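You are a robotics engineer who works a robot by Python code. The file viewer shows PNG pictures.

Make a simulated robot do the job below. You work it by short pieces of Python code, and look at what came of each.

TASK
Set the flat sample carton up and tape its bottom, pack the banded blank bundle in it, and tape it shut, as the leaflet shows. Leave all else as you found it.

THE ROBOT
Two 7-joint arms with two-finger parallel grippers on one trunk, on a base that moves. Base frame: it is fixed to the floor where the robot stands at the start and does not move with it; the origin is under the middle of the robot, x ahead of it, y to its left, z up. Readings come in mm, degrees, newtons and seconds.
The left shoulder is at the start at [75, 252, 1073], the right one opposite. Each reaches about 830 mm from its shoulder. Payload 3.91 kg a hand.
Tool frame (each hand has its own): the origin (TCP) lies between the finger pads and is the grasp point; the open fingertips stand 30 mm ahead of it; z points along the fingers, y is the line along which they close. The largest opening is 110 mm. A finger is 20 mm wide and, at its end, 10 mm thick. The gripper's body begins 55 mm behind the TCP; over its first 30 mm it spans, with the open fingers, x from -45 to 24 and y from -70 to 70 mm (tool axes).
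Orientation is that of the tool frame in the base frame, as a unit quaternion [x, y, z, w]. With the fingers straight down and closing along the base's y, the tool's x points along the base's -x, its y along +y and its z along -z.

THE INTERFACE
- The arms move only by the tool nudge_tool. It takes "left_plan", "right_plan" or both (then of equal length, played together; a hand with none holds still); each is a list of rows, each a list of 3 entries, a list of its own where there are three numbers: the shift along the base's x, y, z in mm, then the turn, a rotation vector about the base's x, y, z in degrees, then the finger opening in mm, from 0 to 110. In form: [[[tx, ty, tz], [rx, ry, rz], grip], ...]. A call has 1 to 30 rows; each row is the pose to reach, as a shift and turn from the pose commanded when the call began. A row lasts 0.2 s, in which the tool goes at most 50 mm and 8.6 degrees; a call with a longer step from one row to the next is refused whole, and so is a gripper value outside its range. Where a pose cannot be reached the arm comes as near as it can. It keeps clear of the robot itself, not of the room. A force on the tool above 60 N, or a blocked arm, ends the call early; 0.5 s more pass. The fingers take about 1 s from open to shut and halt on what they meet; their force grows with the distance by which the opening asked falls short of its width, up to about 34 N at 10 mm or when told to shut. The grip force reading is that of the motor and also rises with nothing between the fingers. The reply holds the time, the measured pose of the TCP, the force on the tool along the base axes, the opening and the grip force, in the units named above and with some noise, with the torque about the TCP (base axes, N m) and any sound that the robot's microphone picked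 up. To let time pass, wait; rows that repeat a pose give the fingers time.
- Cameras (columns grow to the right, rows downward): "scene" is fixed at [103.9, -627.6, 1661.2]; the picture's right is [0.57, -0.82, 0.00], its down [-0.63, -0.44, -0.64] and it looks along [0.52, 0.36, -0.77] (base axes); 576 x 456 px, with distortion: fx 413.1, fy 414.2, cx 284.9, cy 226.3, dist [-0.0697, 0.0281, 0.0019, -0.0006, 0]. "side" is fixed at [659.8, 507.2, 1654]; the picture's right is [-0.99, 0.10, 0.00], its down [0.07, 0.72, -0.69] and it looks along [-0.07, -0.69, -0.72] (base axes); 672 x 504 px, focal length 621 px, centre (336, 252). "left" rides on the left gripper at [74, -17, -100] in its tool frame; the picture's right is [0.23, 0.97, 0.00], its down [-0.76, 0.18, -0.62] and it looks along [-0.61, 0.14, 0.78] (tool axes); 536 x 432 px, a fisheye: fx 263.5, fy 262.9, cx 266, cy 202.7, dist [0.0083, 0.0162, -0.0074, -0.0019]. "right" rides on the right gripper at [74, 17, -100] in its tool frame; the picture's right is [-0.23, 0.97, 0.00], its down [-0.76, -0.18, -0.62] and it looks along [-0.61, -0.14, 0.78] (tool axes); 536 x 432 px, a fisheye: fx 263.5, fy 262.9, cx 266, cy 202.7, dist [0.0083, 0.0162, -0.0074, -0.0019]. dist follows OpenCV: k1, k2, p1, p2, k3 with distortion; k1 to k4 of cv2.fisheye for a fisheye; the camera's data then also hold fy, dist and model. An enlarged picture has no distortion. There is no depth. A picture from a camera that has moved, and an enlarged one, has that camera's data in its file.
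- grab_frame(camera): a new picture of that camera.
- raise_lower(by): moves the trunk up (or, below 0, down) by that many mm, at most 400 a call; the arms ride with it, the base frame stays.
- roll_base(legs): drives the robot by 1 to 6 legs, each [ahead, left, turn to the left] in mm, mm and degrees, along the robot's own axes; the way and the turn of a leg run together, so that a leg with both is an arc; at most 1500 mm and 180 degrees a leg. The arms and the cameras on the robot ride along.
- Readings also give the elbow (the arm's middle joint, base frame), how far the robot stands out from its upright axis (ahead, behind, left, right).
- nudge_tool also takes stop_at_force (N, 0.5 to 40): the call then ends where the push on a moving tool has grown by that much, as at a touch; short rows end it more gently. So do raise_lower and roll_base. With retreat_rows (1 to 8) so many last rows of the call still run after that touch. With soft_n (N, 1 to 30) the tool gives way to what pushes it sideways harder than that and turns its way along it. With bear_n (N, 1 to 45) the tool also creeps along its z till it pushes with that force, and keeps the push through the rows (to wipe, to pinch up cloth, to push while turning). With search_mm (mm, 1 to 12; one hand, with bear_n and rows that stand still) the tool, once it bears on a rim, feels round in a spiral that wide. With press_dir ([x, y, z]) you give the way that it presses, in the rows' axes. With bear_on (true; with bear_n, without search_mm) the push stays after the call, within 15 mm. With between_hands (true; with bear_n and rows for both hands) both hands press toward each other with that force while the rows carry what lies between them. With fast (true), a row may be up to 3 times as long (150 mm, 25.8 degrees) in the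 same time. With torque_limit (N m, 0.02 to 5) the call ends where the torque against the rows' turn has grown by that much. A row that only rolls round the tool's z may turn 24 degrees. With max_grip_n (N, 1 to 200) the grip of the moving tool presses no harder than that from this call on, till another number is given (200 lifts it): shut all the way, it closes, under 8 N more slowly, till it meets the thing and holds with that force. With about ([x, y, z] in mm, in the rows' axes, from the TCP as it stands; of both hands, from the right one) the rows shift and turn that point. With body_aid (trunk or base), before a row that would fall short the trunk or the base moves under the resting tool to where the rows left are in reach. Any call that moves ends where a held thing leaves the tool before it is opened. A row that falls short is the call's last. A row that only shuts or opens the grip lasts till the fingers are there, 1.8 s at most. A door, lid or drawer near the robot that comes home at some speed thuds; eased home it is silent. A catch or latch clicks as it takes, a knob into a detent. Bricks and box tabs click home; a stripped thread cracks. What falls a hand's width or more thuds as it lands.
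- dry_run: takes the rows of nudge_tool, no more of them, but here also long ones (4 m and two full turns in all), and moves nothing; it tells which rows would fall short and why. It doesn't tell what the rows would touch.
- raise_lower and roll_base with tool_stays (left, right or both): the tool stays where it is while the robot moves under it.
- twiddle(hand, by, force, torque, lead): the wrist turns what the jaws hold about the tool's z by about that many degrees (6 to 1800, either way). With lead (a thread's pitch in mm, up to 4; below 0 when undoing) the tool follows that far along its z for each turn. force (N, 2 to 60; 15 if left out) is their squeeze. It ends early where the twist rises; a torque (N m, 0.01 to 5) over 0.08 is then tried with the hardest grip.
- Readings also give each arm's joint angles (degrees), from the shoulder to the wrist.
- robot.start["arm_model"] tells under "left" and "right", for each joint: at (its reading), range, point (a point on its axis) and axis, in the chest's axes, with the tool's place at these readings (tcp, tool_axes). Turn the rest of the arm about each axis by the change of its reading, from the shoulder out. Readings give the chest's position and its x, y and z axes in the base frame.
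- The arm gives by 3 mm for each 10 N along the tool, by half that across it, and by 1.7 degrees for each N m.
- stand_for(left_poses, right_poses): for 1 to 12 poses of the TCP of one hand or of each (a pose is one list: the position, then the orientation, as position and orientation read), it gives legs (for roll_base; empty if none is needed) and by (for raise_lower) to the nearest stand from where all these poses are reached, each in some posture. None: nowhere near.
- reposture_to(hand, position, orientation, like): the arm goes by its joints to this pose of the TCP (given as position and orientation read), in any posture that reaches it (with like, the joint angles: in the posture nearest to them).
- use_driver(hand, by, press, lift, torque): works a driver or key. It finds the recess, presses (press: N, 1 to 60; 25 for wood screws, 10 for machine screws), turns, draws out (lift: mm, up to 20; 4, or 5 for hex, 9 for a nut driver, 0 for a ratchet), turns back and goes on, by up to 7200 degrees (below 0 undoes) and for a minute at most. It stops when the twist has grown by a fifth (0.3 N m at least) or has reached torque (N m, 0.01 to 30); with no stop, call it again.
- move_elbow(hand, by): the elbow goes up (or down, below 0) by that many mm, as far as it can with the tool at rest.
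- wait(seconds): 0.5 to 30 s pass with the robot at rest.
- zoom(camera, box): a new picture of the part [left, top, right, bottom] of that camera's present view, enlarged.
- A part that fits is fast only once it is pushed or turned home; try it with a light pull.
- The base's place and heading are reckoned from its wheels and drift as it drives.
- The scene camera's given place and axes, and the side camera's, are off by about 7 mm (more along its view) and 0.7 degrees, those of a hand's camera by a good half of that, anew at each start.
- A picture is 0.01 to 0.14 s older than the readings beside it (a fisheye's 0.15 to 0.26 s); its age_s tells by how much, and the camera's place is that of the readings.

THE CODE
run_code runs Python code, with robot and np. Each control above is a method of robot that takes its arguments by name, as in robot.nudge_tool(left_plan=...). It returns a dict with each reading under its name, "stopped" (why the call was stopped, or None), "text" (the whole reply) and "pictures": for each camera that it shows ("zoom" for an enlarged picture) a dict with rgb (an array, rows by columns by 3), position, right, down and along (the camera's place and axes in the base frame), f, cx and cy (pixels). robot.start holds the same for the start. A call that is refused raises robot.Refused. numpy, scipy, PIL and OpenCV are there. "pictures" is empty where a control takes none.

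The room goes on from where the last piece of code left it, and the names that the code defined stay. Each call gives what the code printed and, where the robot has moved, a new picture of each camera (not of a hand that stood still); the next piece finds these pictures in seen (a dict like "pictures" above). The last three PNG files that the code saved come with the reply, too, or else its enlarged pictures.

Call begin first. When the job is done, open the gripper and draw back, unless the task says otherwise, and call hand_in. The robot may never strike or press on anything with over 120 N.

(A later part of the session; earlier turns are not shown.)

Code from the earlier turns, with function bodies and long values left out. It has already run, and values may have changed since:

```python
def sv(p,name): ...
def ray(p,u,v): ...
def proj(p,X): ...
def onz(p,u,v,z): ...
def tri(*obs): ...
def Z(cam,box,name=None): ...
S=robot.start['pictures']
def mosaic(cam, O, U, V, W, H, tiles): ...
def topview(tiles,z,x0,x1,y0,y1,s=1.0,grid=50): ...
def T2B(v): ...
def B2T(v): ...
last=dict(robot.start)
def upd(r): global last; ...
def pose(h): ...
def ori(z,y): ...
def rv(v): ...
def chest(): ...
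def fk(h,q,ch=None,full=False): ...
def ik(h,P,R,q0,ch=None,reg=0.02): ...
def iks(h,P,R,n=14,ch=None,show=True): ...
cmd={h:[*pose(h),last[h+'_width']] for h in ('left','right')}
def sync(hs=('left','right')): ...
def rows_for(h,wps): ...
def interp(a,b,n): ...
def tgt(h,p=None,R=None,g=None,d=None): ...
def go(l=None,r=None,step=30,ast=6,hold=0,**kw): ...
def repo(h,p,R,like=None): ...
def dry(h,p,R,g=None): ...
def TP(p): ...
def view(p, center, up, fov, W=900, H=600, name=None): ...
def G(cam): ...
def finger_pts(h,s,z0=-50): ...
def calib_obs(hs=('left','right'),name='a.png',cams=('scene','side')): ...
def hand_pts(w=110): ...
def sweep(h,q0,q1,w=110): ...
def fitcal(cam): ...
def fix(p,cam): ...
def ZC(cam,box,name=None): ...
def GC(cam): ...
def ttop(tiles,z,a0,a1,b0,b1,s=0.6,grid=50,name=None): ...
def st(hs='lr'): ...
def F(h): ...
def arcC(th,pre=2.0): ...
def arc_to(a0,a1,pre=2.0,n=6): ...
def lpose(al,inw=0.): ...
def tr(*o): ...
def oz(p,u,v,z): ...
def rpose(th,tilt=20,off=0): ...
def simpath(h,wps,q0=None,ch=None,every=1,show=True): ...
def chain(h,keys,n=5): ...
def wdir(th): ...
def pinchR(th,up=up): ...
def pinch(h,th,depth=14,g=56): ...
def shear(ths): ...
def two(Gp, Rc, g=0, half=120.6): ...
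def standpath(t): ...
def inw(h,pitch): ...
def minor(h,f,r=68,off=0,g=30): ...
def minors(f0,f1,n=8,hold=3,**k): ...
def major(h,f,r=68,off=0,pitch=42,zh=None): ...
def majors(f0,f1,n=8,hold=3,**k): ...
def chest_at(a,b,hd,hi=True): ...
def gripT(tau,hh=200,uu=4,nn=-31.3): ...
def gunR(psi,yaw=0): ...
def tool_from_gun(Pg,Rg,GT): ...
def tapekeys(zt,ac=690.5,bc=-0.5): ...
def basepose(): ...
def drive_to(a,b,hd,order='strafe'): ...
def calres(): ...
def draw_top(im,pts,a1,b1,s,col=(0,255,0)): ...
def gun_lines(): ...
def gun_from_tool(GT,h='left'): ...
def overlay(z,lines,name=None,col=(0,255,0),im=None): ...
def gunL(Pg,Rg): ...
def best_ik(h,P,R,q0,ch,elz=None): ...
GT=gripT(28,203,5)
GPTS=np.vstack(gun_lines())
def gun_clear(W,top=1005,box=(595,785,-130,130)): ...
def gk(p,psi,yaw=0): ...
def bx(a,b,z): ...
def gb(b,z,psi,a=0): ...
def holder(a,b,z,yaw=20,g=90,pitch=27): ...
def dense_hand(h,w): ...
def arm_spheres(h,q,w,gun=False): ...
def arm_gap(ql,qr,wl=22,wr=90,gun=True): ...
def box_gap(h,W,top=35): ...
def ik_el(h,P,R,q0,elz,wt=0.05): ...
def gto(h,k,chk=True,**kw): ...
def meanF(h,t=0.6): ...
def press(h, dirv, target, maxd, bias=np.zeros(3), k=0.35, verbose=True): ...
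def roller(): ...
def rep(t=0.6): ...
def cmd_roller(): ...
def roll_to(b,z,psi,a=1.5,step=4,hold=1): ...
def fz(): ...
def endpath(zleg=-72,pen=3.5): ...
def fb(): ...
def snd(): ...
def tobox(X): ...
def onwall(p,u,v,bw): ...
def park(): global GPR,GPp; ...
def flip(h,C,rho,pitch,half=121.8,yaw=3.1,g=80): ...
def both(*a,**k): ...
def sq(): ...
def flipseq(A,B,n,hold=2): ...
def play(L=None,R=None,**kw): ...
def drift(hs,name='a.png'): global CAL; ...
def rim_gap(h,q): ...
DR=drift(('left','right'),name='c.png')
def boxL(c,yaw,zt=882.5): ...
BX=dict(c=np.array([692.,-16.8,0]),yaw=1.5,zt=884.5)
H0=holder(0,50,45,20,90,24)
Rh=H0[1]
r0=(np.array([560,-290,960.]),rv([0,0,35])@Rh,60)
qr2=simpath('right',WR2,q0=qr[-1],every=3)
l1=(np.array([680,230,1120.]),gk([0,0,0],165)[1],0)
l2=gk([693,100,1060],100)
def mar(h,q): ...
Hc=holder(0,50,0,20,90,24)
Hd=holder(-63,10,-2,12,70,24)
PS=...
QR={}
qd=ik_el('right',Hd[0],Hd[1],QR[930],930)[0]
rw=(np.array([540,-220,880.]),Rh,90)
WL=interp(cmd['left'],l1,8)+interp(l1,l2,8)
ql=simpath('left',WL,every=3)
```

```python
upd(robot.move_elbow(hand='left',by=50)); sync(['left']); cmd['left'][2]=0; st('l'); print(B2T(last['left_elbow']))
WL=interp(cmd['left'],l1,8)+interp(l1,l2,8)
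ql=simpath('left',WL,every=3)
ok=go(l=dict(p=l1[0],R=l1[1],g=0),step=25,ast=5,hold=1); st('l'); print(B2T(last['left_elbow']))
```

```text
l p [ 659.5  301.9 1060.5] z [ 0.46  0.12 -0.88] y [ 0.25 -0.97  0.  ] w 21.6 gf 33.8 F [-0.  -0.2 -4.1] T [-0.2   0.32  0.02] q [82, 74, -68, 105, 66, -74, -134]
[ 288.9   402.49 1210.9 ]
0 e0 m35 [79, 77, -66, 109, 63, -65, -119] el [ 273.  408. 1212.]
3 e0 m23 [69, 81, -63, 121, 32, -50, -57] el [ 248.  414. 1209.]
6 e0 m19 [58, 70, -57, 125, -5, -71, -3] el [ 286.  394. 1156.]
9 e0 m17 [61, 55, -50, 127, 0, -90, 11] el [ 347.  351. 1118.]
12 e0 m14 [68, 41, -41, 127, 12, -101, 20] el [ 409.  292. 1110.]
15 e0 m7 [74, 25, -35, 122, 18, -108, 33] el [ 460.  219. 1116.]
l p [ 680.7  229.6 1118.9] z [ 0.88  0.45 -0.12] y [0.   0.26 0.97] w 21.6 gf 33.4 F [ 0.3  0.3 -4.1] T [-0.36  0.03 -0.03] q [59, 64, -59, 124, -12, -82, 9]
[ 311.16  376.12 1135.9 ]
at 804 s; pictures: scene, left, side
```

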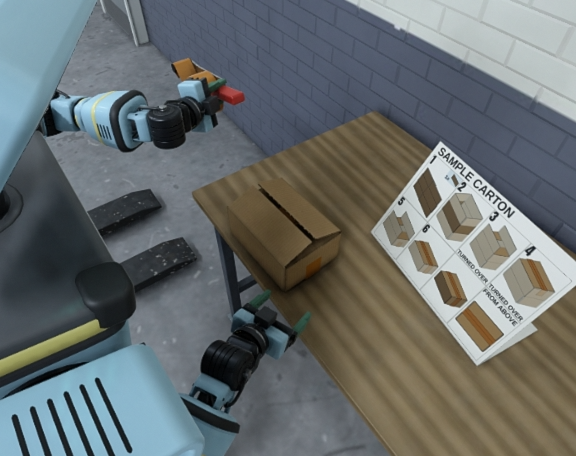

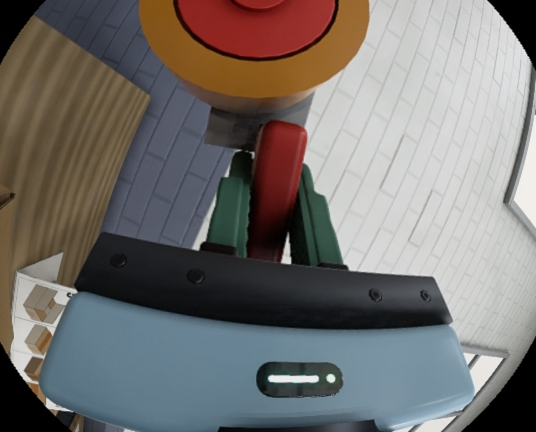

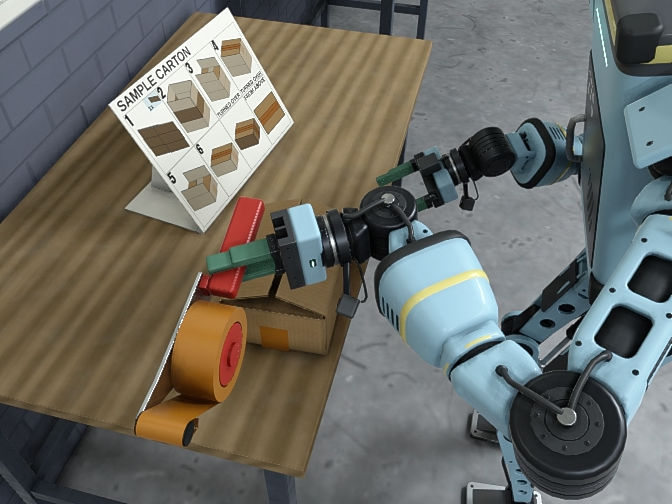

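```python
l2=gk([693,100,1000],100)
upd(robot.move_elbow(hand='left',by=80)); sync(['left']); cmd['left'][2]=0; print(B2T(last['left_elbow']))
WL=interp(cmd['left'],l2,8); simpath('left',WL,every=3); print(gun_clear(WL,top=920))
ok=go(l=dict(p=l2[0],R=l2[1],g=0),step=20,ast=4,hold=2); st('l'); el=B2T(last['left_elbow']); print(el)
if el[2]<1210:
    upd(robot.move_elbow(hand='left',by=float(1225-el[2]))); print(B2T(last['left_elbow']))
rep()
Lg=gunL(*gun_from_tool(GT))
def zc_at(cam,P,w,name):
    c=proj(S[cam],T2B(P))[0];H,W=S[cam]['rgb'].shape[:2];h=w*H/W
    return ZC(cam,[max(0,c[0]-w),max(0,c[1]-h),min(W,c[0]+w),min(H,c[1]+h)],name)
Pg=gun_from_tool(GT)[0]
overlay(zc_at('scene',Pg+[0,0,50],60,'a.png'),Lg,'a.png'); overlay(zc_at('side',Pg+[0,0,50],110,'b.png'),Lg,'b.png'); overlay(G('right'),Lg,'c.png')
```

```text
[ 331.37  383.76 1215.2 ]
0 e0 m18 [95, 64, -96, 126, 0, -87, 29] el [ 347.  377. 1215.]
3 e0 m17 [96, 56, -86, 127, 17, -90, 43] el [ 385.  351. 1219.]
6 e0 m19 [95, 48, -76, 125, 28, -91, 59] el [ 421.  319. 1218.]
7 e0 m20 [95, 45, -73, 124, 30, -90, 65] el [ 431.  306. 1216.]
67.52815301855469
l p [ 686.7   32.7 1196.7] z [ 0.88  0.08 -0.46] y [-0.    0.98  0.18] w 21.6 gf 33.9 F [-0.7 -0.  -3.9] T [-0.01  0.04  0.02] q [95, 45, -74, 124, 30, -90, 65]
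[ 431.08  305.16 1222.5 ]
roller [  1.6 116.3 117.6] 100.2 FL [-0.4  1.3  0. ] TL [ 0.05  0.02 -0.03] w 21.6 FR [-0.3  0.5 -0.3]
at 810 s; pictures: scene, left, side, a.png, b.png, c.png
```

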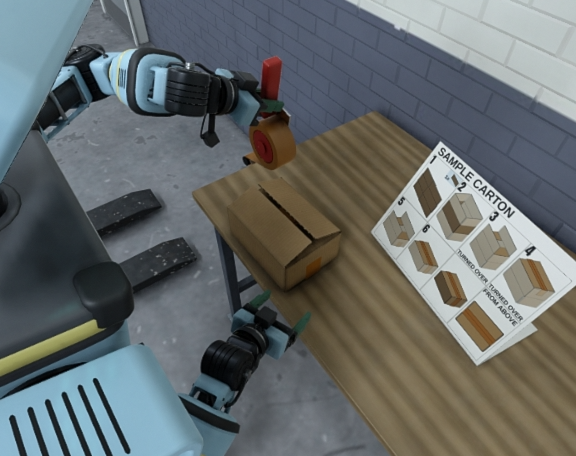

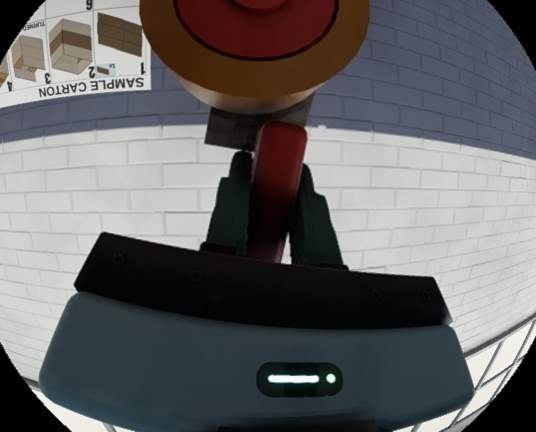

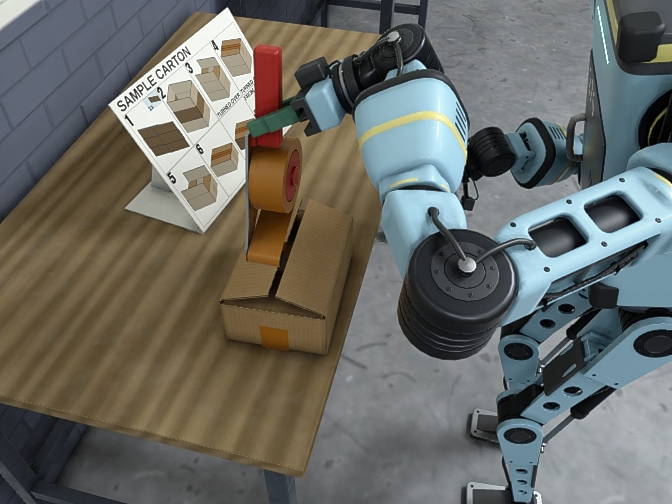

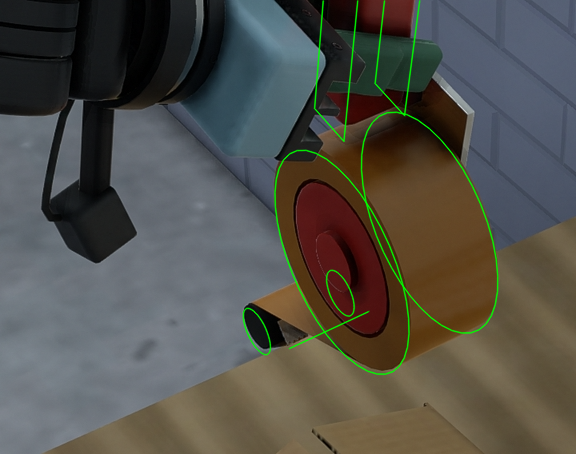

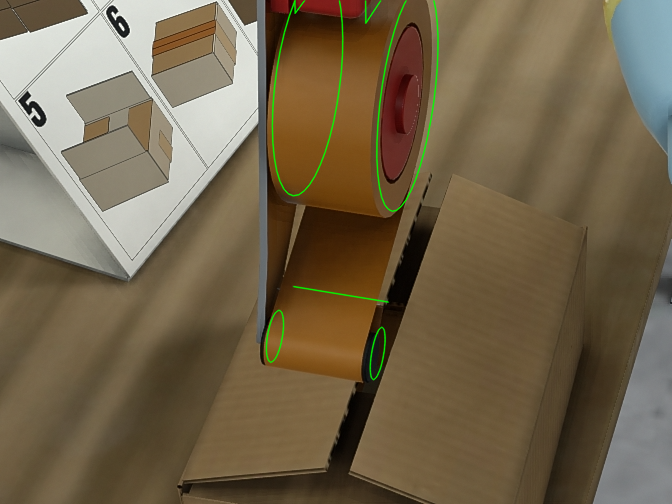

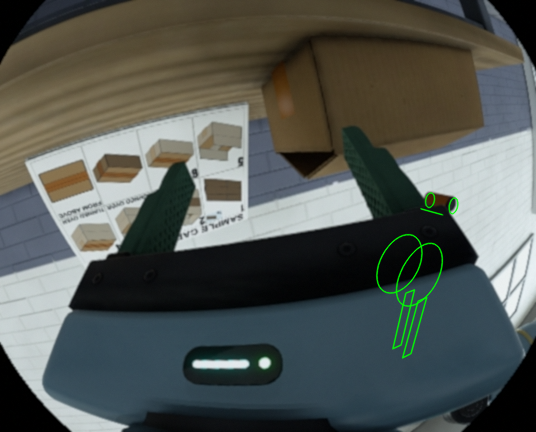

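```python
k1=gb(-160,100,105,1);k2=gb(-170,40,105,1)
WL=interp(cmd['left'],k1,8)+interp(k1,k2,3); ql=simpath('left',WL,every=3)
qrn=np.array(last['right_joint angles']); print(gun_clear(WL,top=920),[arm_gap(q,qrn)[0] for q in ql[::2]])
ok=go(l=dict(p=k1[0],R=k1[1],g=0),step=20,ast=4) and go(l=dict(p=k2[0],R=k2[1],g=0),step=15,hold=2)
st(); print(B2T(last['left_elbow']),B2T(last['right_elbow'])); rep()
qln=np.array(last['left_joint angles'])
r1=(np.array([535,-130,915.]),Rh,90);r2=(np.array([570,-10,955.]),Rh,90)
WR2=interp(cmd['right'],r1,3)+interp(r1,r2,3)+interp(r2,H0,3)+[Hc]
qr2=simpath('right',WR2,every=1); print('box',box_gap('right',WR2[:-1]),[arm_gap(qln,q)[0] for q in qr2])
```

```text
0 e0 m21 [96, 38, -76, 122, 28, -94, 67] el [ 454.  275. 1218.]
3 e0 m13 [98, 18, -81, 111, 25, -102, 72] el [ 501.  170. 1223.]
6 e0 m12 [100, -1, -84, 92, 24, -103, 74] el [ 510.   58. 1231.]
9 e0 m14 [97, -9, -89, 83, 22, -100, 77] el [ 502.   14. 1215.]
10 e0 m14 [95, -9, -91, 82, 21, -98, 78] el [ 500.   10. 1205.]
43.74911903382506 [237, 207, 176, 154, 131, 109]
l p [ 694.6 -270.2 1113.7] z [ 0.88  0.14 -0.45] y [-0.03  0.97  0.26] w 21.6 gf 33.7 F [ 0.  -0.4 -4.3] T [ 0.02 -0.03  0.01] q [93, -9, -88, 82, 18, -100, 76]
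r p [ 538.3 -219.9  882.2] z [ 0.85  0.33 -0.41] y [-0.37  0.93 -0.  ] w 90.1 gf 0.0 F [-0.2  0.  -0.2] T [ 0.    0.   -0.02] q [-5, 6, -29, 122, -15, -39, 12]
[ 499.71    7.95 1193.5 ] [ 110.83 -434.98  917.  ]
roller [   0.7 -170.4   41.2] 105.1 FL [-0.5 -0.1 -0.2] TL [-0.    0.04 -0.01] w 21.6 FR [0.  0.2 0.2]
0 e0 m24 [-5, 1, -32, 120, -19, -40, 11] el [ 113. -405.  914.]
1 e0 m19 [-4, -4, -34, 119, -23, -42, 11] el [ 115. -377.  916.]
2 e0 m15 [-4, -8, -37, 118, -28, -44, 11] el [ 117. -350.  920.]
3 e0 m9 [-1, -14, -39, 113, -32, -45, 12] el [ 134. -315.  926.]
4 e0 m3 [2, -20, -41, 107, -37, -46, 14] el [ 152. -283.  936.]
5 e0 m0 [8, -23, -44, 100, -41, -49, 21] el [ 184. -265.  942.]
6 e0 m0 [16, -23, -44, 93, -39, -50, 25] el [ 225. -265.  945.]
7 e0 m0 [24, -23, -43, 85, -37, -49, 30] el [ 266. -265.  954.]
8 e0 m0 [32, -23, -43, 77, -35, -48, 35] el [ 305. -264.  968.]
9 e0 m1 [32, -22, -44, 70, -39, -42, 42] el [ 303. -270.  965.]
box 16 [95, 87, 87, 86, 94, 75, 60, 51, 50, 95]
at 816 s; pictures: scene, left, side
```

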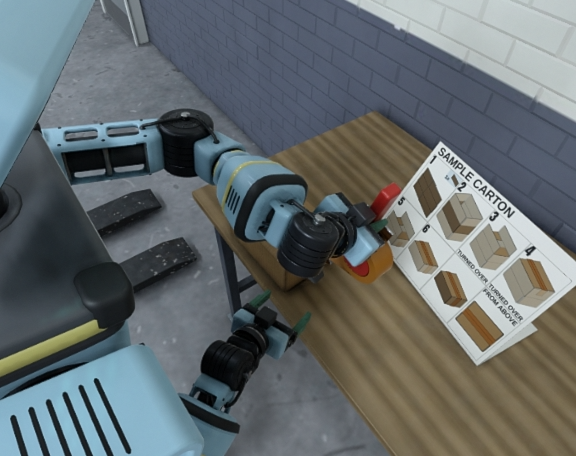

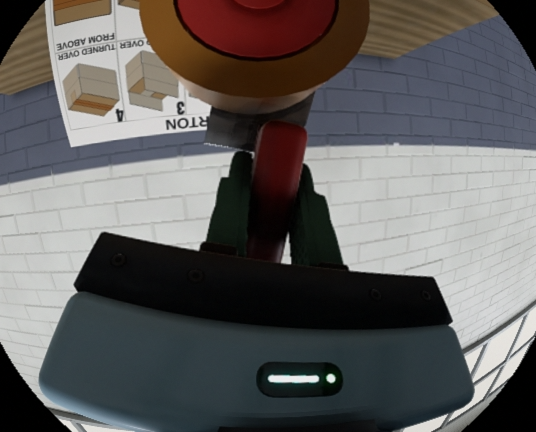

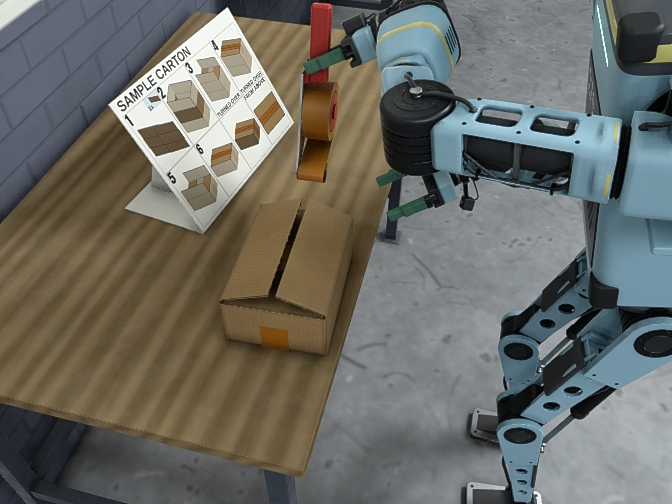

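```python
def both():
    st(); print('elbows',B2T(last['left_elbow']).round(),B2T(last['right_elbow']).round(),'gap',arm_gap(np.array(last['left_joint angles']),np.array(last['right_joint angles']),22,last['right_width'])[0])
ok=gto('right',r1,step=20,hold=2); both()
upd(robot.move_elbow(hand='right',by=20)); both()
ok=gto('right',r2,step=20,hold=2); both()
ok=ok and gto('right',H0,step=15,hold=2); both()
z2=ZC('side',[190,140,420,370],'b.png')
```

```text
l p [ 694.6 -270.3 1113.5] z [ 0.88  0.15 -0.45] y [-0.03  0.97  0.26] w 21.6 gf 34.6 F [ 1.   0.1 -4.4] T [-0.01  0.04  0.01] q [93, -9, -88, 82, 18, -99, 76]
r p [ 531.3 -130.2  918.5] z [ 0.85  0.33 -0.41] y [-0.36  0.93 -0.  ] w 90.1 gf 0.1 F [-0.7  0.1 -0.1] T [ 0.01 -0.02  0.01] q [10, 6, -51, 118, -33, -55, 36]
elbows [ 499.   10. 1194.] [ 188. -431.  911.] gap 89
l p [ 694.9 -269.9 1113.7] z [ 0.88  0.15 -0.45] y [-0.03  0.97  0.26] w 21.6 gf 34.1 F [ 0.4  0.  -3.9] T [ 0.01  0.08 -0.01] q [93, -9, -88, 82, 18, -99, 76]
r p [ 531.2 -130.1  918.3] z [ 0.85  0.33 -0.41] y [-0.37  0.93 -0.  ] w 90.1 gf 0.0 F [ 0.4 -0.4  0.1] T [-0.01 -0.03 -0.05] q [25, 15, -66, 118, -32, -65, 54]
elbows [ 499.   10. 1194.] [ 268. -475.  924.] gap 89
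l p [ 694.9 -270.4 1113.7] z [ 0.88  0.14 -0.45] y [-0.02  0.97  0.26] w 21.6 gf 34.0 F [-0.3 -0.6 -3.9] T [-0.02  0.03 -0.01] q [93, -9, -88, 82, 18, -99, 76]
r p [568.4 -11.2 957.1] z [ 0.85  0.33 -0.41] y [-0.37  0.93 -0.  ] w 90.1 gf 0.1 F [ 0.4 -0.6  0.2] T [0.02 0.01 0.05] q [34, -6, -66, 100, -31, -69, 51]
elbows [ 499.   10. 1194.] [ 316. -354.  939.] gap 74
l p [ 694.9 -270.2 1113.8] z [ 0.88  0.14 -0.45] y [-0.02  0.97  0.26] w 21.6 gf 34.4 F [ 0.8  0.3 -3.7] T [0.01 0.04 0.04] q [93, -9, -88, 82, 18, -100, 76]
r p [668.1  24.4 954.3] z [ 0.85  0.33 -0.41] y [-0.37  0.93 -0.  ] w 90.1 gf 0.0 F [ 0.9 -0.4 -0.7] T [0.02 0.01 0.03] q [47, -12, -63, 77, -24, -59, 56]
elbows [ 499.    9. 1195.] [ 378. -317.  986.] gap 47
at 823 s; pictures: scene, right, side, b.png
```

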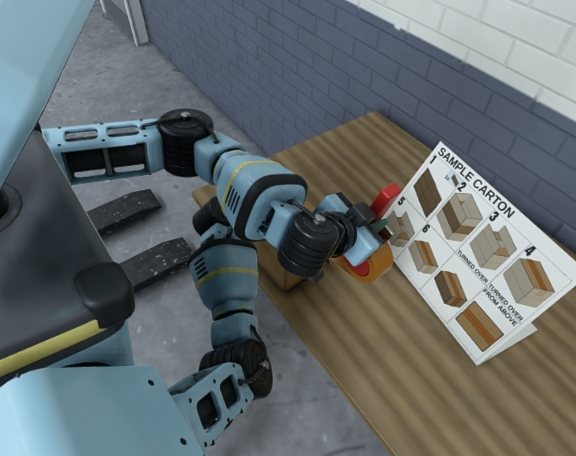

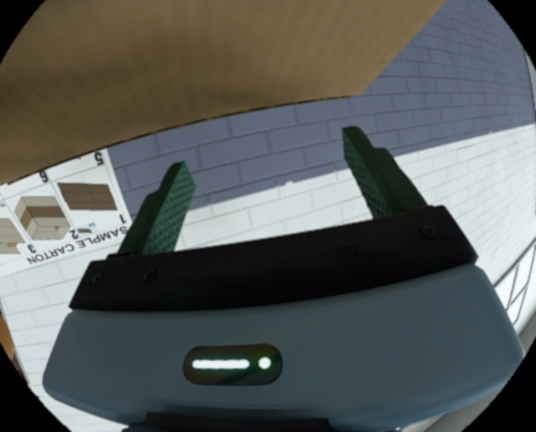

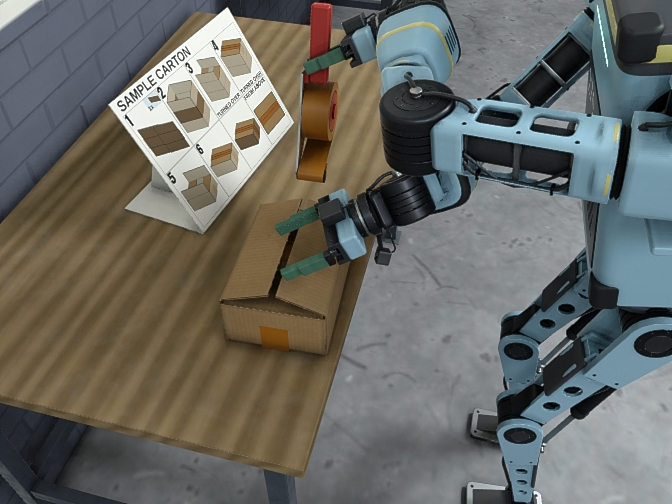

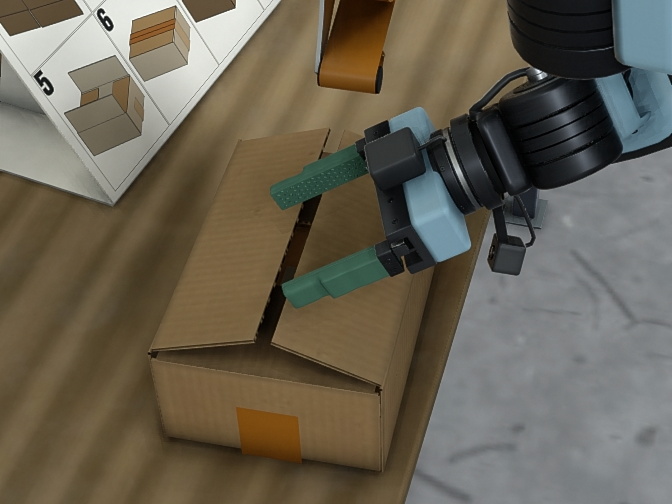

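```python
k=holder(0,50,20,20,90,24); go(r=dict(p=k[0]),step=5,hold=2); print(F('right'))
k=holder(0,50,4,20,90,24); go(r=dict(p=k[0]),step=3,hold=2); print(F('right'))
press('right',[0,0,-1],15,12,k=0.3)
both()
p,R=pose('right'); print('tip',(p+R@np.array([10,0,30.])).round(1))
z2=ZC('side',[190,140,420,370],'b.png')
```

```text
[ 0.4 -0.5  0.6]
[ 0.  -0.9  3.4]
  press right 0 f 4.1 [667.4  25.2 914.7]
  press right 3.0 f 4.0 [668.2  26.4 910.6]
  press right 6.0 f 4.2 [667.5  24.4 909.5]
  press right 9.0 f 5.2 [667.5  25.2 906.3]
  press right 11.9 f 8.2 [667.5  24.7 906. ]
  press right 14.0 f 10.8 [666.6  25.1 905.1]
l p [ 694.3 -270.3 1113.7] z [ 0.88  0.14 -0.45] y [-0.02  0.97  0.26] w 21.6 gf 34.0 F [-0.9  1.1 -4. ] T [-0.02  0.03 -0.03] q [93, -9, -88, 82, 18, -99, 76]
r p [666.6  25.1 905.1] z [ 0.85  0.34 -0.4 ] y [-0.37  0.93  0.  ] w 90.1 gf 0.1 F [-0.2 -0.6 10.8] T [ 0.06 -0.27 -0.01] q [48, -12, -68, 69, -28, -53, 66]
elbows [ 498.    9. 1193.] [ 375. -318.  987.] gap 98
tip [688.5  33.8 884. ]
at 832 s; pictures: scene, right, side, b.png
```

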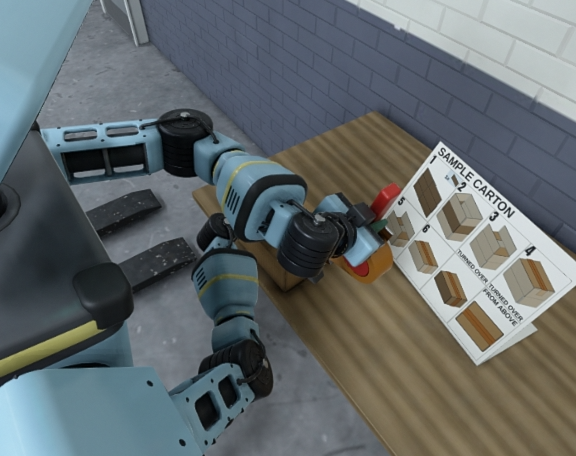

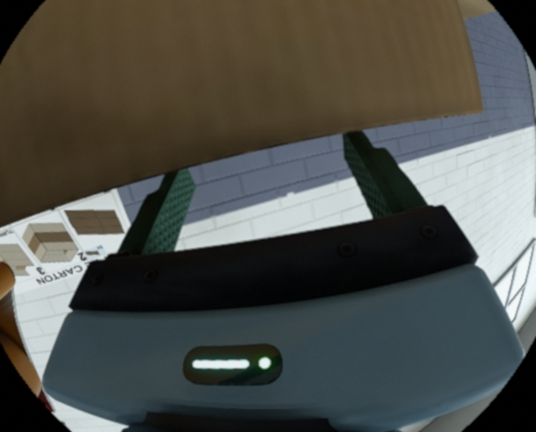

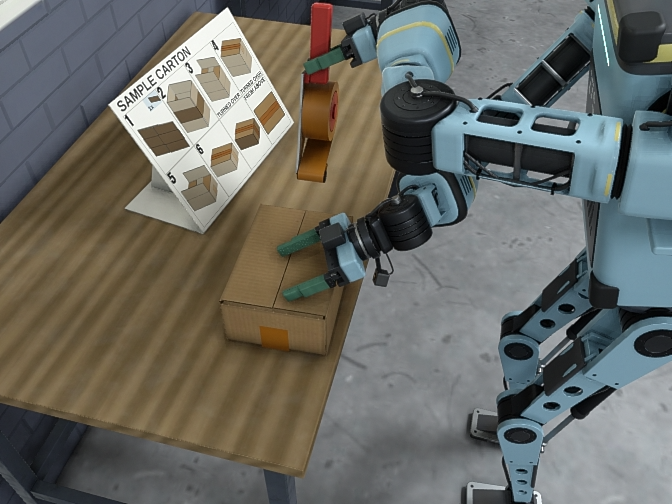

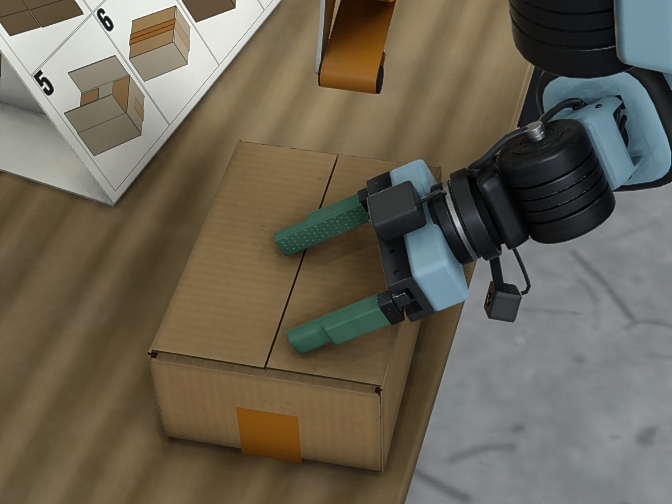

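```python
Rb=rv([0,0,BX['yaw']])
for uv in ((338.5,155),(266,368),(239,141),(152,351),(380,388)):
    X=oz(z2,*uv,884)-DR; print(X.round(1),(Rb.T@(X-BX['c'])).round(1)[:2])
BX['zt']=884.0
press('right',[0,0,-1],15.5,8,k=0.6)
k=gb(-160,-10,105,0.5); go(l=dict(p=k[0],R=k[1],g=0),step=10,hold=1); both()
k=gb(-150,-52,105,0.5); go(l=dict(p=k[0],R=k[1],g=0),step=8,hold=2); both(); rep()
Lg=gunL(gun_from_tool(GT)[0]+DR,gun_from_tool(GT)[1])
z2=ZC('side',[240,130,380,260],'b.png'); z1=ZC('scene',[260,190,400,310],'a.png')
```

```text
[ 693.4 -133.   884. ] [  -1.7 -116.2]
[687.2 100.4 884. ] [ -1.8 117.3]
[ 780.1 -130.8  884. ] [  85.  -116.3]
[772.9 103.9 884. ] [ 84.  118.6]
[602.5  99.6 884. ] [-86.5 118.7]
  press right 0 f 10.5 [666.6  25.1 905.1]
  press right 3.0 f 16.2 [666.3  27.5 904.8]
l p [ 693.1 -259.7 1064. ] z [ 0.88  0.15 -0.45] y [-0.03  0.97  0.26] w 21.6 gf 34.0 F [ 0.3  0.1 -3.5] T [-0.    0.03  0.03] q [89, -7, -92, 83, 15, -97, 79]
r p [666.3  27.5 904.8] z [ 0.86  0.34 -0.39] y [-0.37  0.93  0.  ] w 90.1 gf 0.1 F [ 0.8  1.  15.2] T [ 0.13 -0.35 -0.01] q [47, -12, -68, 69, -29, -52, 66]
elbows [ 497.   17. 1170.] [ 379. -316.  988.] gap 67
l p [ 693.6 -249.2 1020.5] z [ 0.88  0.15 -0.45] y [-0.03  0.97  0.26] w 21.6 gf 34.2 F [ 0.1 -0.5 -4.3] T [-0.05  0.05  0.01] q [86, -6, -96, 82, 12, -95, 83]
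r p [666.1  27.7 904.8] z [ 0.86  0.34 -0.39] y [-0.37  0.93  0.  ] w 90.1 gf 0.0 F [ 0.1 -0.2 15.9] T [ 0.17 -0.36  0.01] q [48, -12, -68, 69, -29, -52, 66]
elbows [ 493.   26. 1149.] [ 377. -318.  988.] gap 37
roller [   0.4 -149.6  -51.3] 105.0 FL [ 0.3 -0.5  0.9] TL [-0.04  0.02 -0.01] w 21.6 FR [ 0.1 -0.1 14.4]
at 839 s; pictures: scene, left, side, b.png, a.png
```

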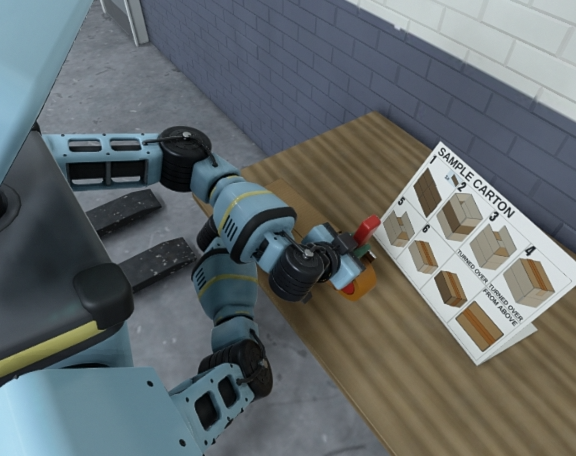

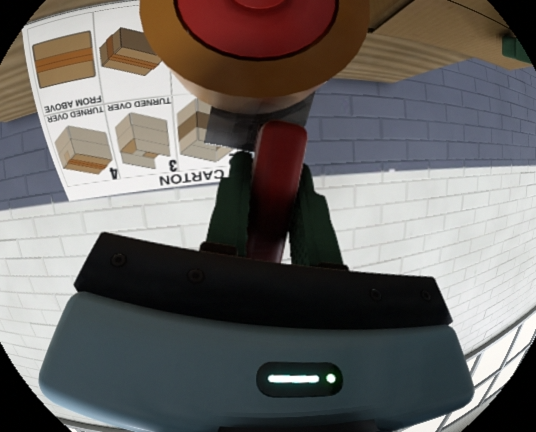

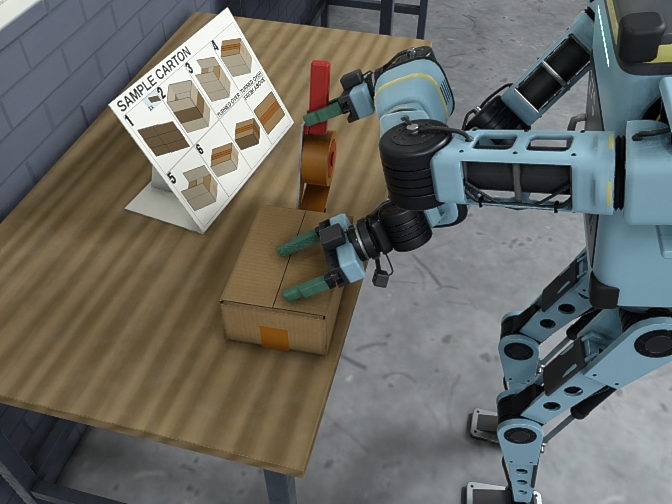

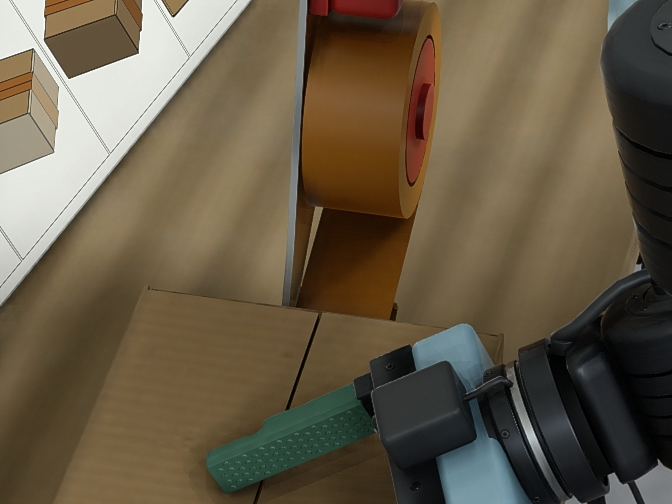

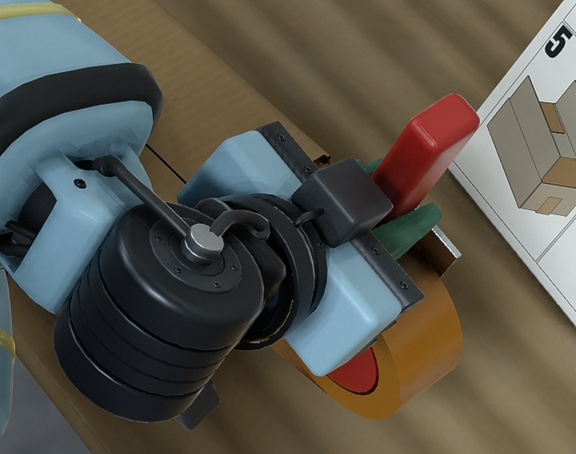

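```python
im=overlay(z2,Lg)
overlay(z2,[[bx(0,-121.5,-100)+DR,bx(0,-121.5,0)+DR,bx(0,121.5,0)+DR],[bx(-88,0,0)+DR,bx(-88,-121.5,0)+DR,bx(88,-121.5,0)+DR,bx(88,0,0)+DR]],'b.png',(255,0,0),im)
z3=ZC('side',[280,150,350,220],'a.png'); overlay(z3,Lg,'a.png')
```

```text
at 839 s; pictures: b.png, a.png
```

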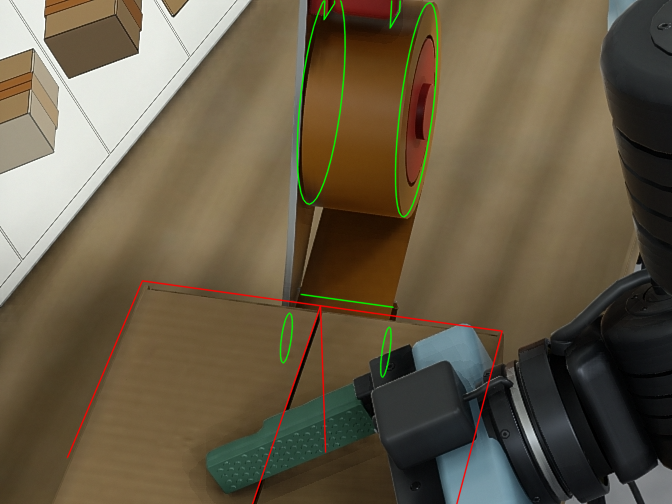

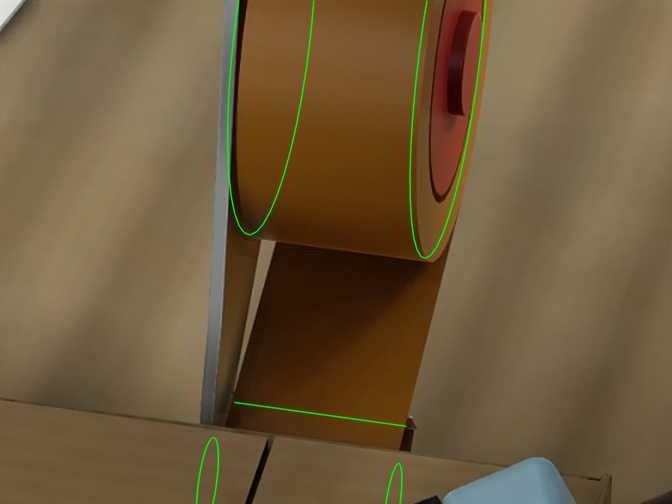

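```python
AA=0.0
roll_to(-138,-52.5,105,AA,step=3); rep()
b=-138
for i in range(9):
    b+=1.5; roll_to(b,-52.5,105,AA); print(b,end=' '); rep(); snd()
    if fb()<-4.6 or B2T(last['left_torque'])[0]<-0.95: break
bW=b
z2=ZC('side',[240,130,380,260],'b.png')
```

```text
roller [  -0.8 -138.5  -50.5] 105.0 FL [-0.1  0.1 -0.6] TL [ 0.01  0.06 -0.01] w 21.6 FR [ 0.7  0.1 15.2]
-136.5 roller [  -1.6 -136.   -50.7] 105.0 FL [ 0.4 -0.  -0.5] TL [-0.01  0.03  0.03] w 21.6 FR [-0.2  0.2 15. ]
-135.0 roller [  -0.9 -134.9  -50.8] 104.9 FL [-0.2 -0.7  0.1] TL [-0.11  0.04 -0.01] w 21.6 FR [ 0.1  0.  14.7]
-133.5 roller [  -1.1 -135.1  -50.6] 104.7 FL [-0.4 -0.3 -0.5] TL [-0.13  0.01 -0.03] w 21.6 FR [ 0.5 -0.2 14.2]
-132.0 roller [  -1.8 -135.7  -50.3] 104.5 FL [-0.5 -1.5  0.7] TL [-0.51 -0.01  0.06] w 21.6 FR [-0.1 -0.3 15.5]
-130.5 roller [  -1.4 -135.   -51.6] 104.3 FL [-0.6 -3.6 -0.1] TL [-0.6   0.05 -0.01] w 21.6 FR [-0.3  0.2 15.4]
-129.0 roller [  -1.2 -134.5  -52.2] 104.0 FL [ 0.2 -3.7  0. ] TL [-0.77 -0.02  0.03] w 21.6 FR [-0.7 -0.5 15.3]
-127.5 roller [  -1.2 -134.2  -53.6] 103.7 FL [-0.3 -4.9  0.8] TL [-0.86 -0.    0.04] w 21.6 FR [-0.9 -0.2 14.3]
at 849 s; pictures: scene, left, side, b.png
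```

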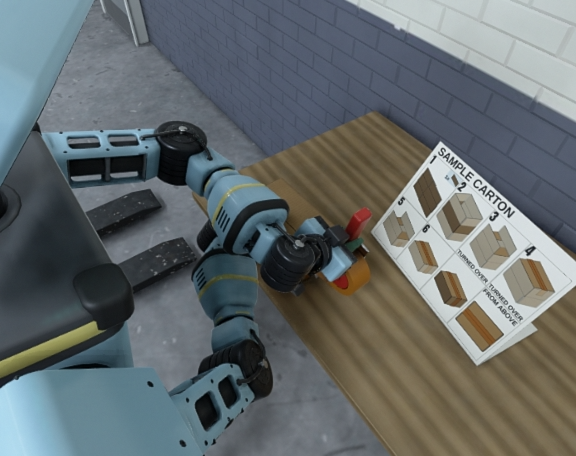

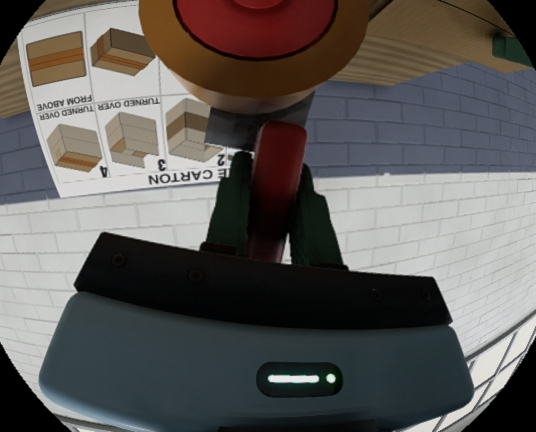

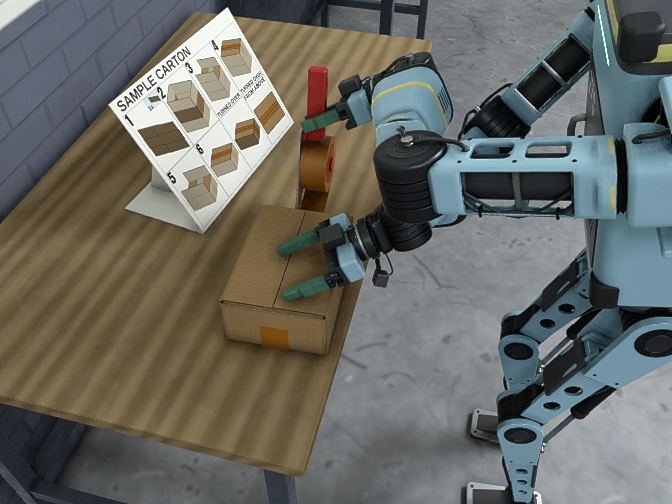

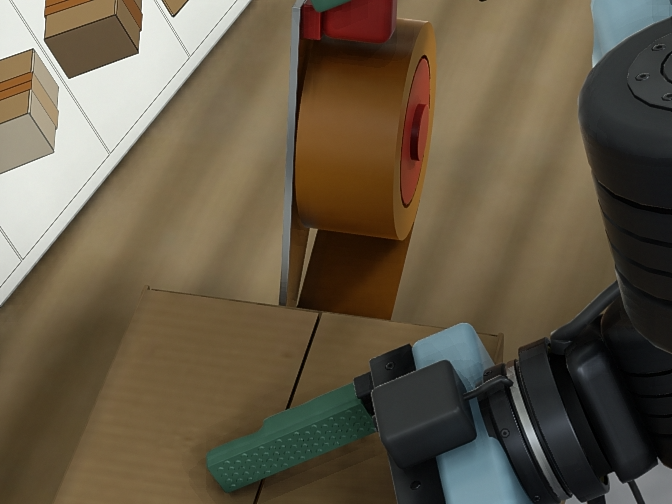

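```python
AA=0.5
for z in (-42,-30,-18,-8,-3):
    roll_to(bW,z,105,AA,step=3); print(z,end=' '); rep(); snd()
    if abs(fb())>9 or abs(fz())>9: break
both()
z2=ZC('side',[240,130,380,260],'b.png')
```

```text
-42 roller [  -1.9 -135.1  -42.5] 103.5 FL [ 0.2 -4.7 -0.8] TL [-1.01  0.01  0.09] w 21.6 FR [-0.4 -0.4 14.5]
-30 roller [  -0.7 -135.2  -30.4] 103.8 FL [ 0.4 -3.3 -0.9] TL [-0.83  0.02  0.05] w 21.6 FR [-0.6 -0.  16.1]
-18 roller [   0.5 -132.5  -18.1] 103.8 FL [-0.5 -4.5 -0.8] TL [-0.85 -0.01  0.03] w 21.6 FR [ 0.  -0.4 15. ]
-8 roller [  -0.6 -134.7   -7.3] 103.9 FL [ 0.4 -3.7 -0.2] TL [-0.83  0.02  0.02] w 21.6 FR [-0.3  0.6 14.7]
-3 roller [  -0.1 -134.9   -4.2] 103.9 FL [ 0.3 -3.5  0.8] TL [-0.78 -0.02  0.03] w 21.6 FR [-0.2  0.6 15.7]
l p [ 692.3 -231.1 1069.3] z [ 0.88  0.13 -0.46] y [-0.02  0.97  0.24] w 21.6 gf 34.5 F [ 0.5 -3.7 -3.5] T [-0.78 -0.02  0.03] q [90, -2, -92, 90, 15, -98, 80]
r p [666.3  27.2 904.8] z [ 0.86  0.34 -0.39] y [-0.37  0.93  0.  ] w 90.1 gf 0.1 F [-0.2  0.6 15.7] T [ 0.11 -0.36  0.01] q [47, -12, -68, 69, -29, -52, 66]
elbows [ 502.   52. 1168.] [ 374. -318.  990.] gap 70
at 858 s; pictures: scene, left, side, b.png
```

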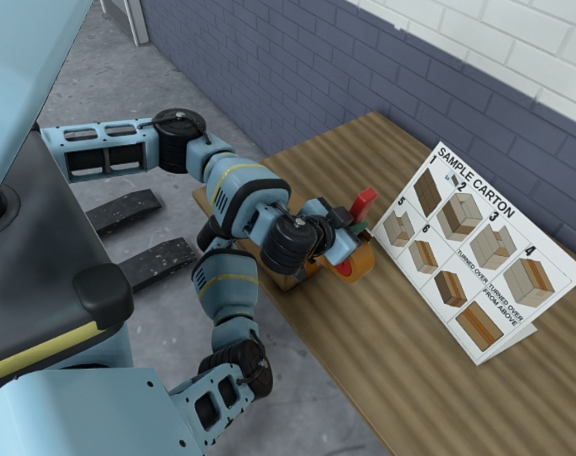

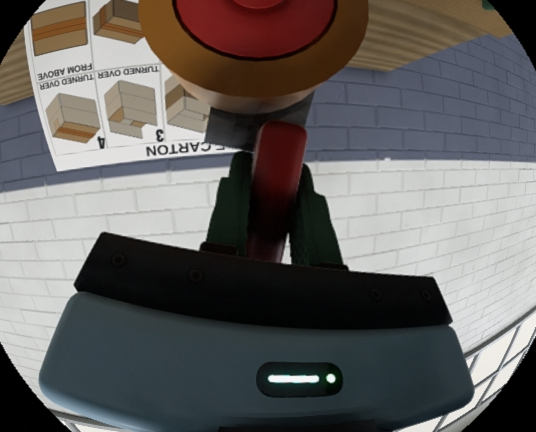

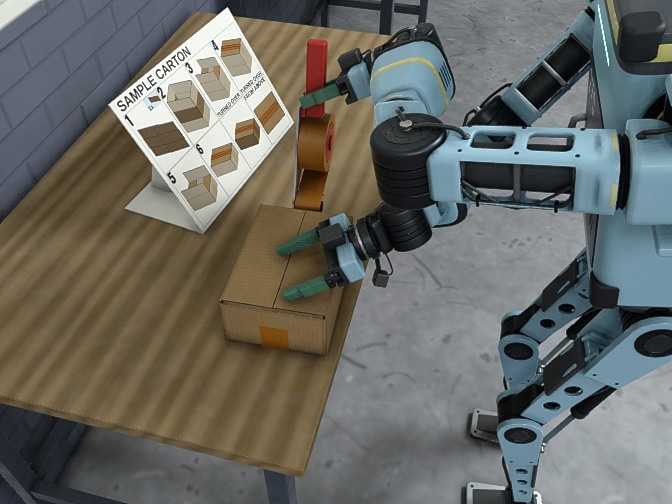

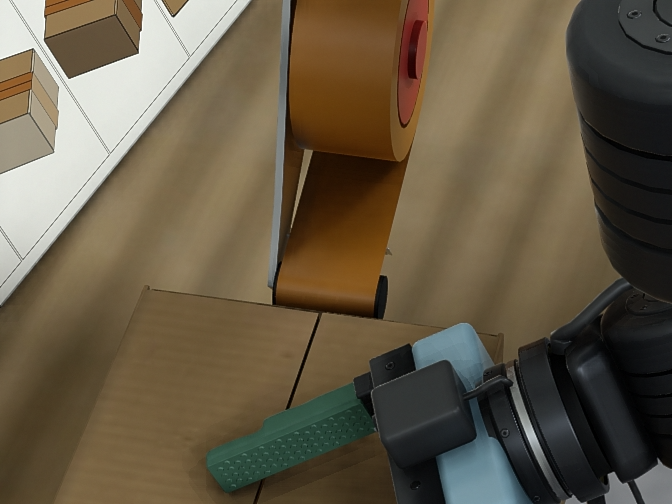

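```python
for b,z,psi in ((-127,1.5,105),(-125.5,4.5,104.5),(-123,6.5,104),(-119.5,7.5,103),(-114,7.5,102),(-105,7,101),(-92,6.5,99.5)):
    roll_to(b,z,psi,AA,step=2); print(b,z,end=' '); rep(); snd()
    if abs(fb())>9 or abs(fz())>14: break
both()
z2=ZC('side',[240,130,380,260],'b.png')
```

```text
-127 1.5 roller [  -0.3 -131.2    1.4] 104.3 FL [-0.1 -3.4  2. ] TL [-0.59  0.01  0.03] w 21.6 FR [ 0.6  0.5 15.8]
-125.5 4.5 roller [   0.6 -126.2    8.4] 104.5 FL [ 0.3 -1.5  1.8] TL [-0.16  0.08  0.01] w 21.6 FR [-0.4 -0.7 14.2]
-123 6.5 roller [   0.4 -125.     8.8] 104.0 FL [-0.4 -2.3  2.8] TL [-0.29  0.04  0.02] w 21.6 FR [-0.2  0.9 14.8]
-119.5 7.5 roller [  -0.3 -121.2   10.5] 103.1 FL [-1.2 -2.2  5.1] TL [-0.15  0.04  0.04] w 21.6 FR [ 1.2  0.2 14.6]
-114 7.5 roller [   0.  -110.5   11.6] 102.9 FL [ 0.3 -0.8  6.7] TL [ 0.36  0.03 -0.02] w 21.6 FR [ 0.6  0.2 15.1]
-105 7 roller [   0.3 -101.1   12.6] 102.2 FL [-0.7 -0.6  7.3] TL [0.41 0.   0.  ] w 21.6 FR [-0.1  0.5 14.5]
-92 6.5 roller [ -0.8 -88.   11.7] 100.8 FL [ 0.7 -0.5  8.8] TL [ 0.47 -0.01 -0.03] w 21.6 FR [ 0.4  0.6 14.6]
l p [ 690.3 -173.7 1089.2] z [ 0.88  0.11 -0.46] y [-0.02  0.98  0.19] w 21.6 gf 33.9 F [ 0.9 -0.7  4.5] T [ 0.47 -0.01 -0.03] q [90, 9, -89, 101, 16, -98, 80]
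r p [665.9  27.4 904.8] z [ 0.86  0.34 -0.39] y [-0.37  0.93  0.  ] w 90.1 gf 0.0 F [ 0.4  0.6 14.6] T [ 0.18 -0.34 -0.01] q [47, -12, -68, 68, -29, -52, 66]
elbows [ 502.  116. 1172.] [ 375. -315.  989.] gap 46
at 870 s; pictures: scene, left, side, b.png
```

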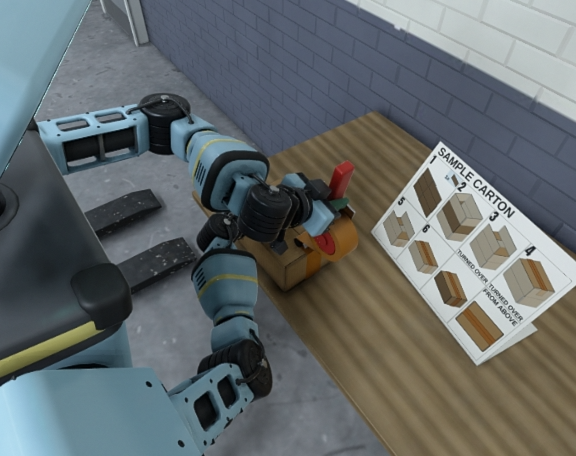

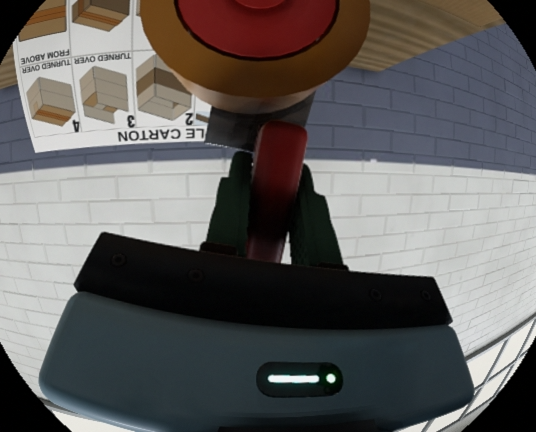

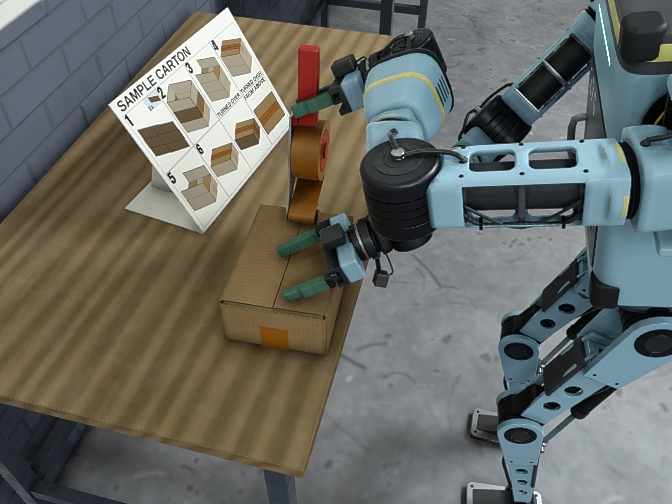

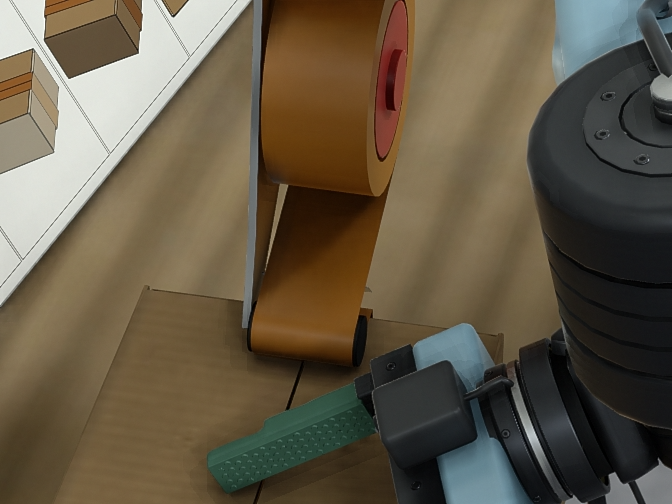

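```python
roll_to(-76,6.5,97.5,AA,step=3); rep(); snd(); both()
qln=np.array(last['left_joint angles'])
Ha=holder(0,50,12,20,90,24);Hb=holder(-63,10,12,12,70,24);Hd=holder(-63,10,-2,12,70,24)
W=interp(cmd['right'],Ha,2)+interp(Ha,Hb,5)+interp(Hb,Hd,2)
qs=simpath('right',W,every=2); print([arm_gap(qln,q,22,w[2])[0] for q,w in zip(qs,W)])
z1=ZC('scene',[260,190,380,300],'a.png')
```

```text
roller [  0.1 -73.7  12.4] 98.5 FL [-0.1 -0.7 11.2] TL [0.46 0.07 0.03] w 21.6 FR [-0.6  0.4 14.6]
l p [ 689.8 -151.7 1092.5] z [ 0.88  0.09 -0.46] y [-0.03  0.99  0.15] w 21.6 gf 34.0 F [ 0.1 -0.9  6.9] T [0.46 0.07 0.03] q [90, 13, -88, 106, 16, -98, 82]
r p [666.3  26.6 905.5] z [ 0.86  0.34 -0.39] y [-0.37  0.93  0.  ] w 90.1 gf 0.2 F [-0.6  0.4 14.6] T [ 0.14 -0.32 -0.02] q [48, -12, -68, 69, -29, -52, 66]
elbows [ 501.  139. 1176.] [ 376. -319.  988.] gap 35
0 e0 m11 [48, -12, -68, 69, -27, -53, 65] el [ 378. -319.  990.]
2 e0 m13 [47, -10, -69, 74, -27, -58, 64] el [ 375. -327.  984.]
4 e0 m15 [44, -8, -70, 81, -30, -64, 66] el [ 362. -338.  971.]
6 e0 m16 [41, -7, -71, 86, -33, -70, 67] el [ 348. -348.  960.]
8 e0 m16 [41, -7, -72, 84, -34, -69, 69] el [ 347. -349.  959.]
[34, 38, 47, 47, 42, 37, 37, 35, 34]
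at 872 s; pictures: scene, left, side, a.png
```

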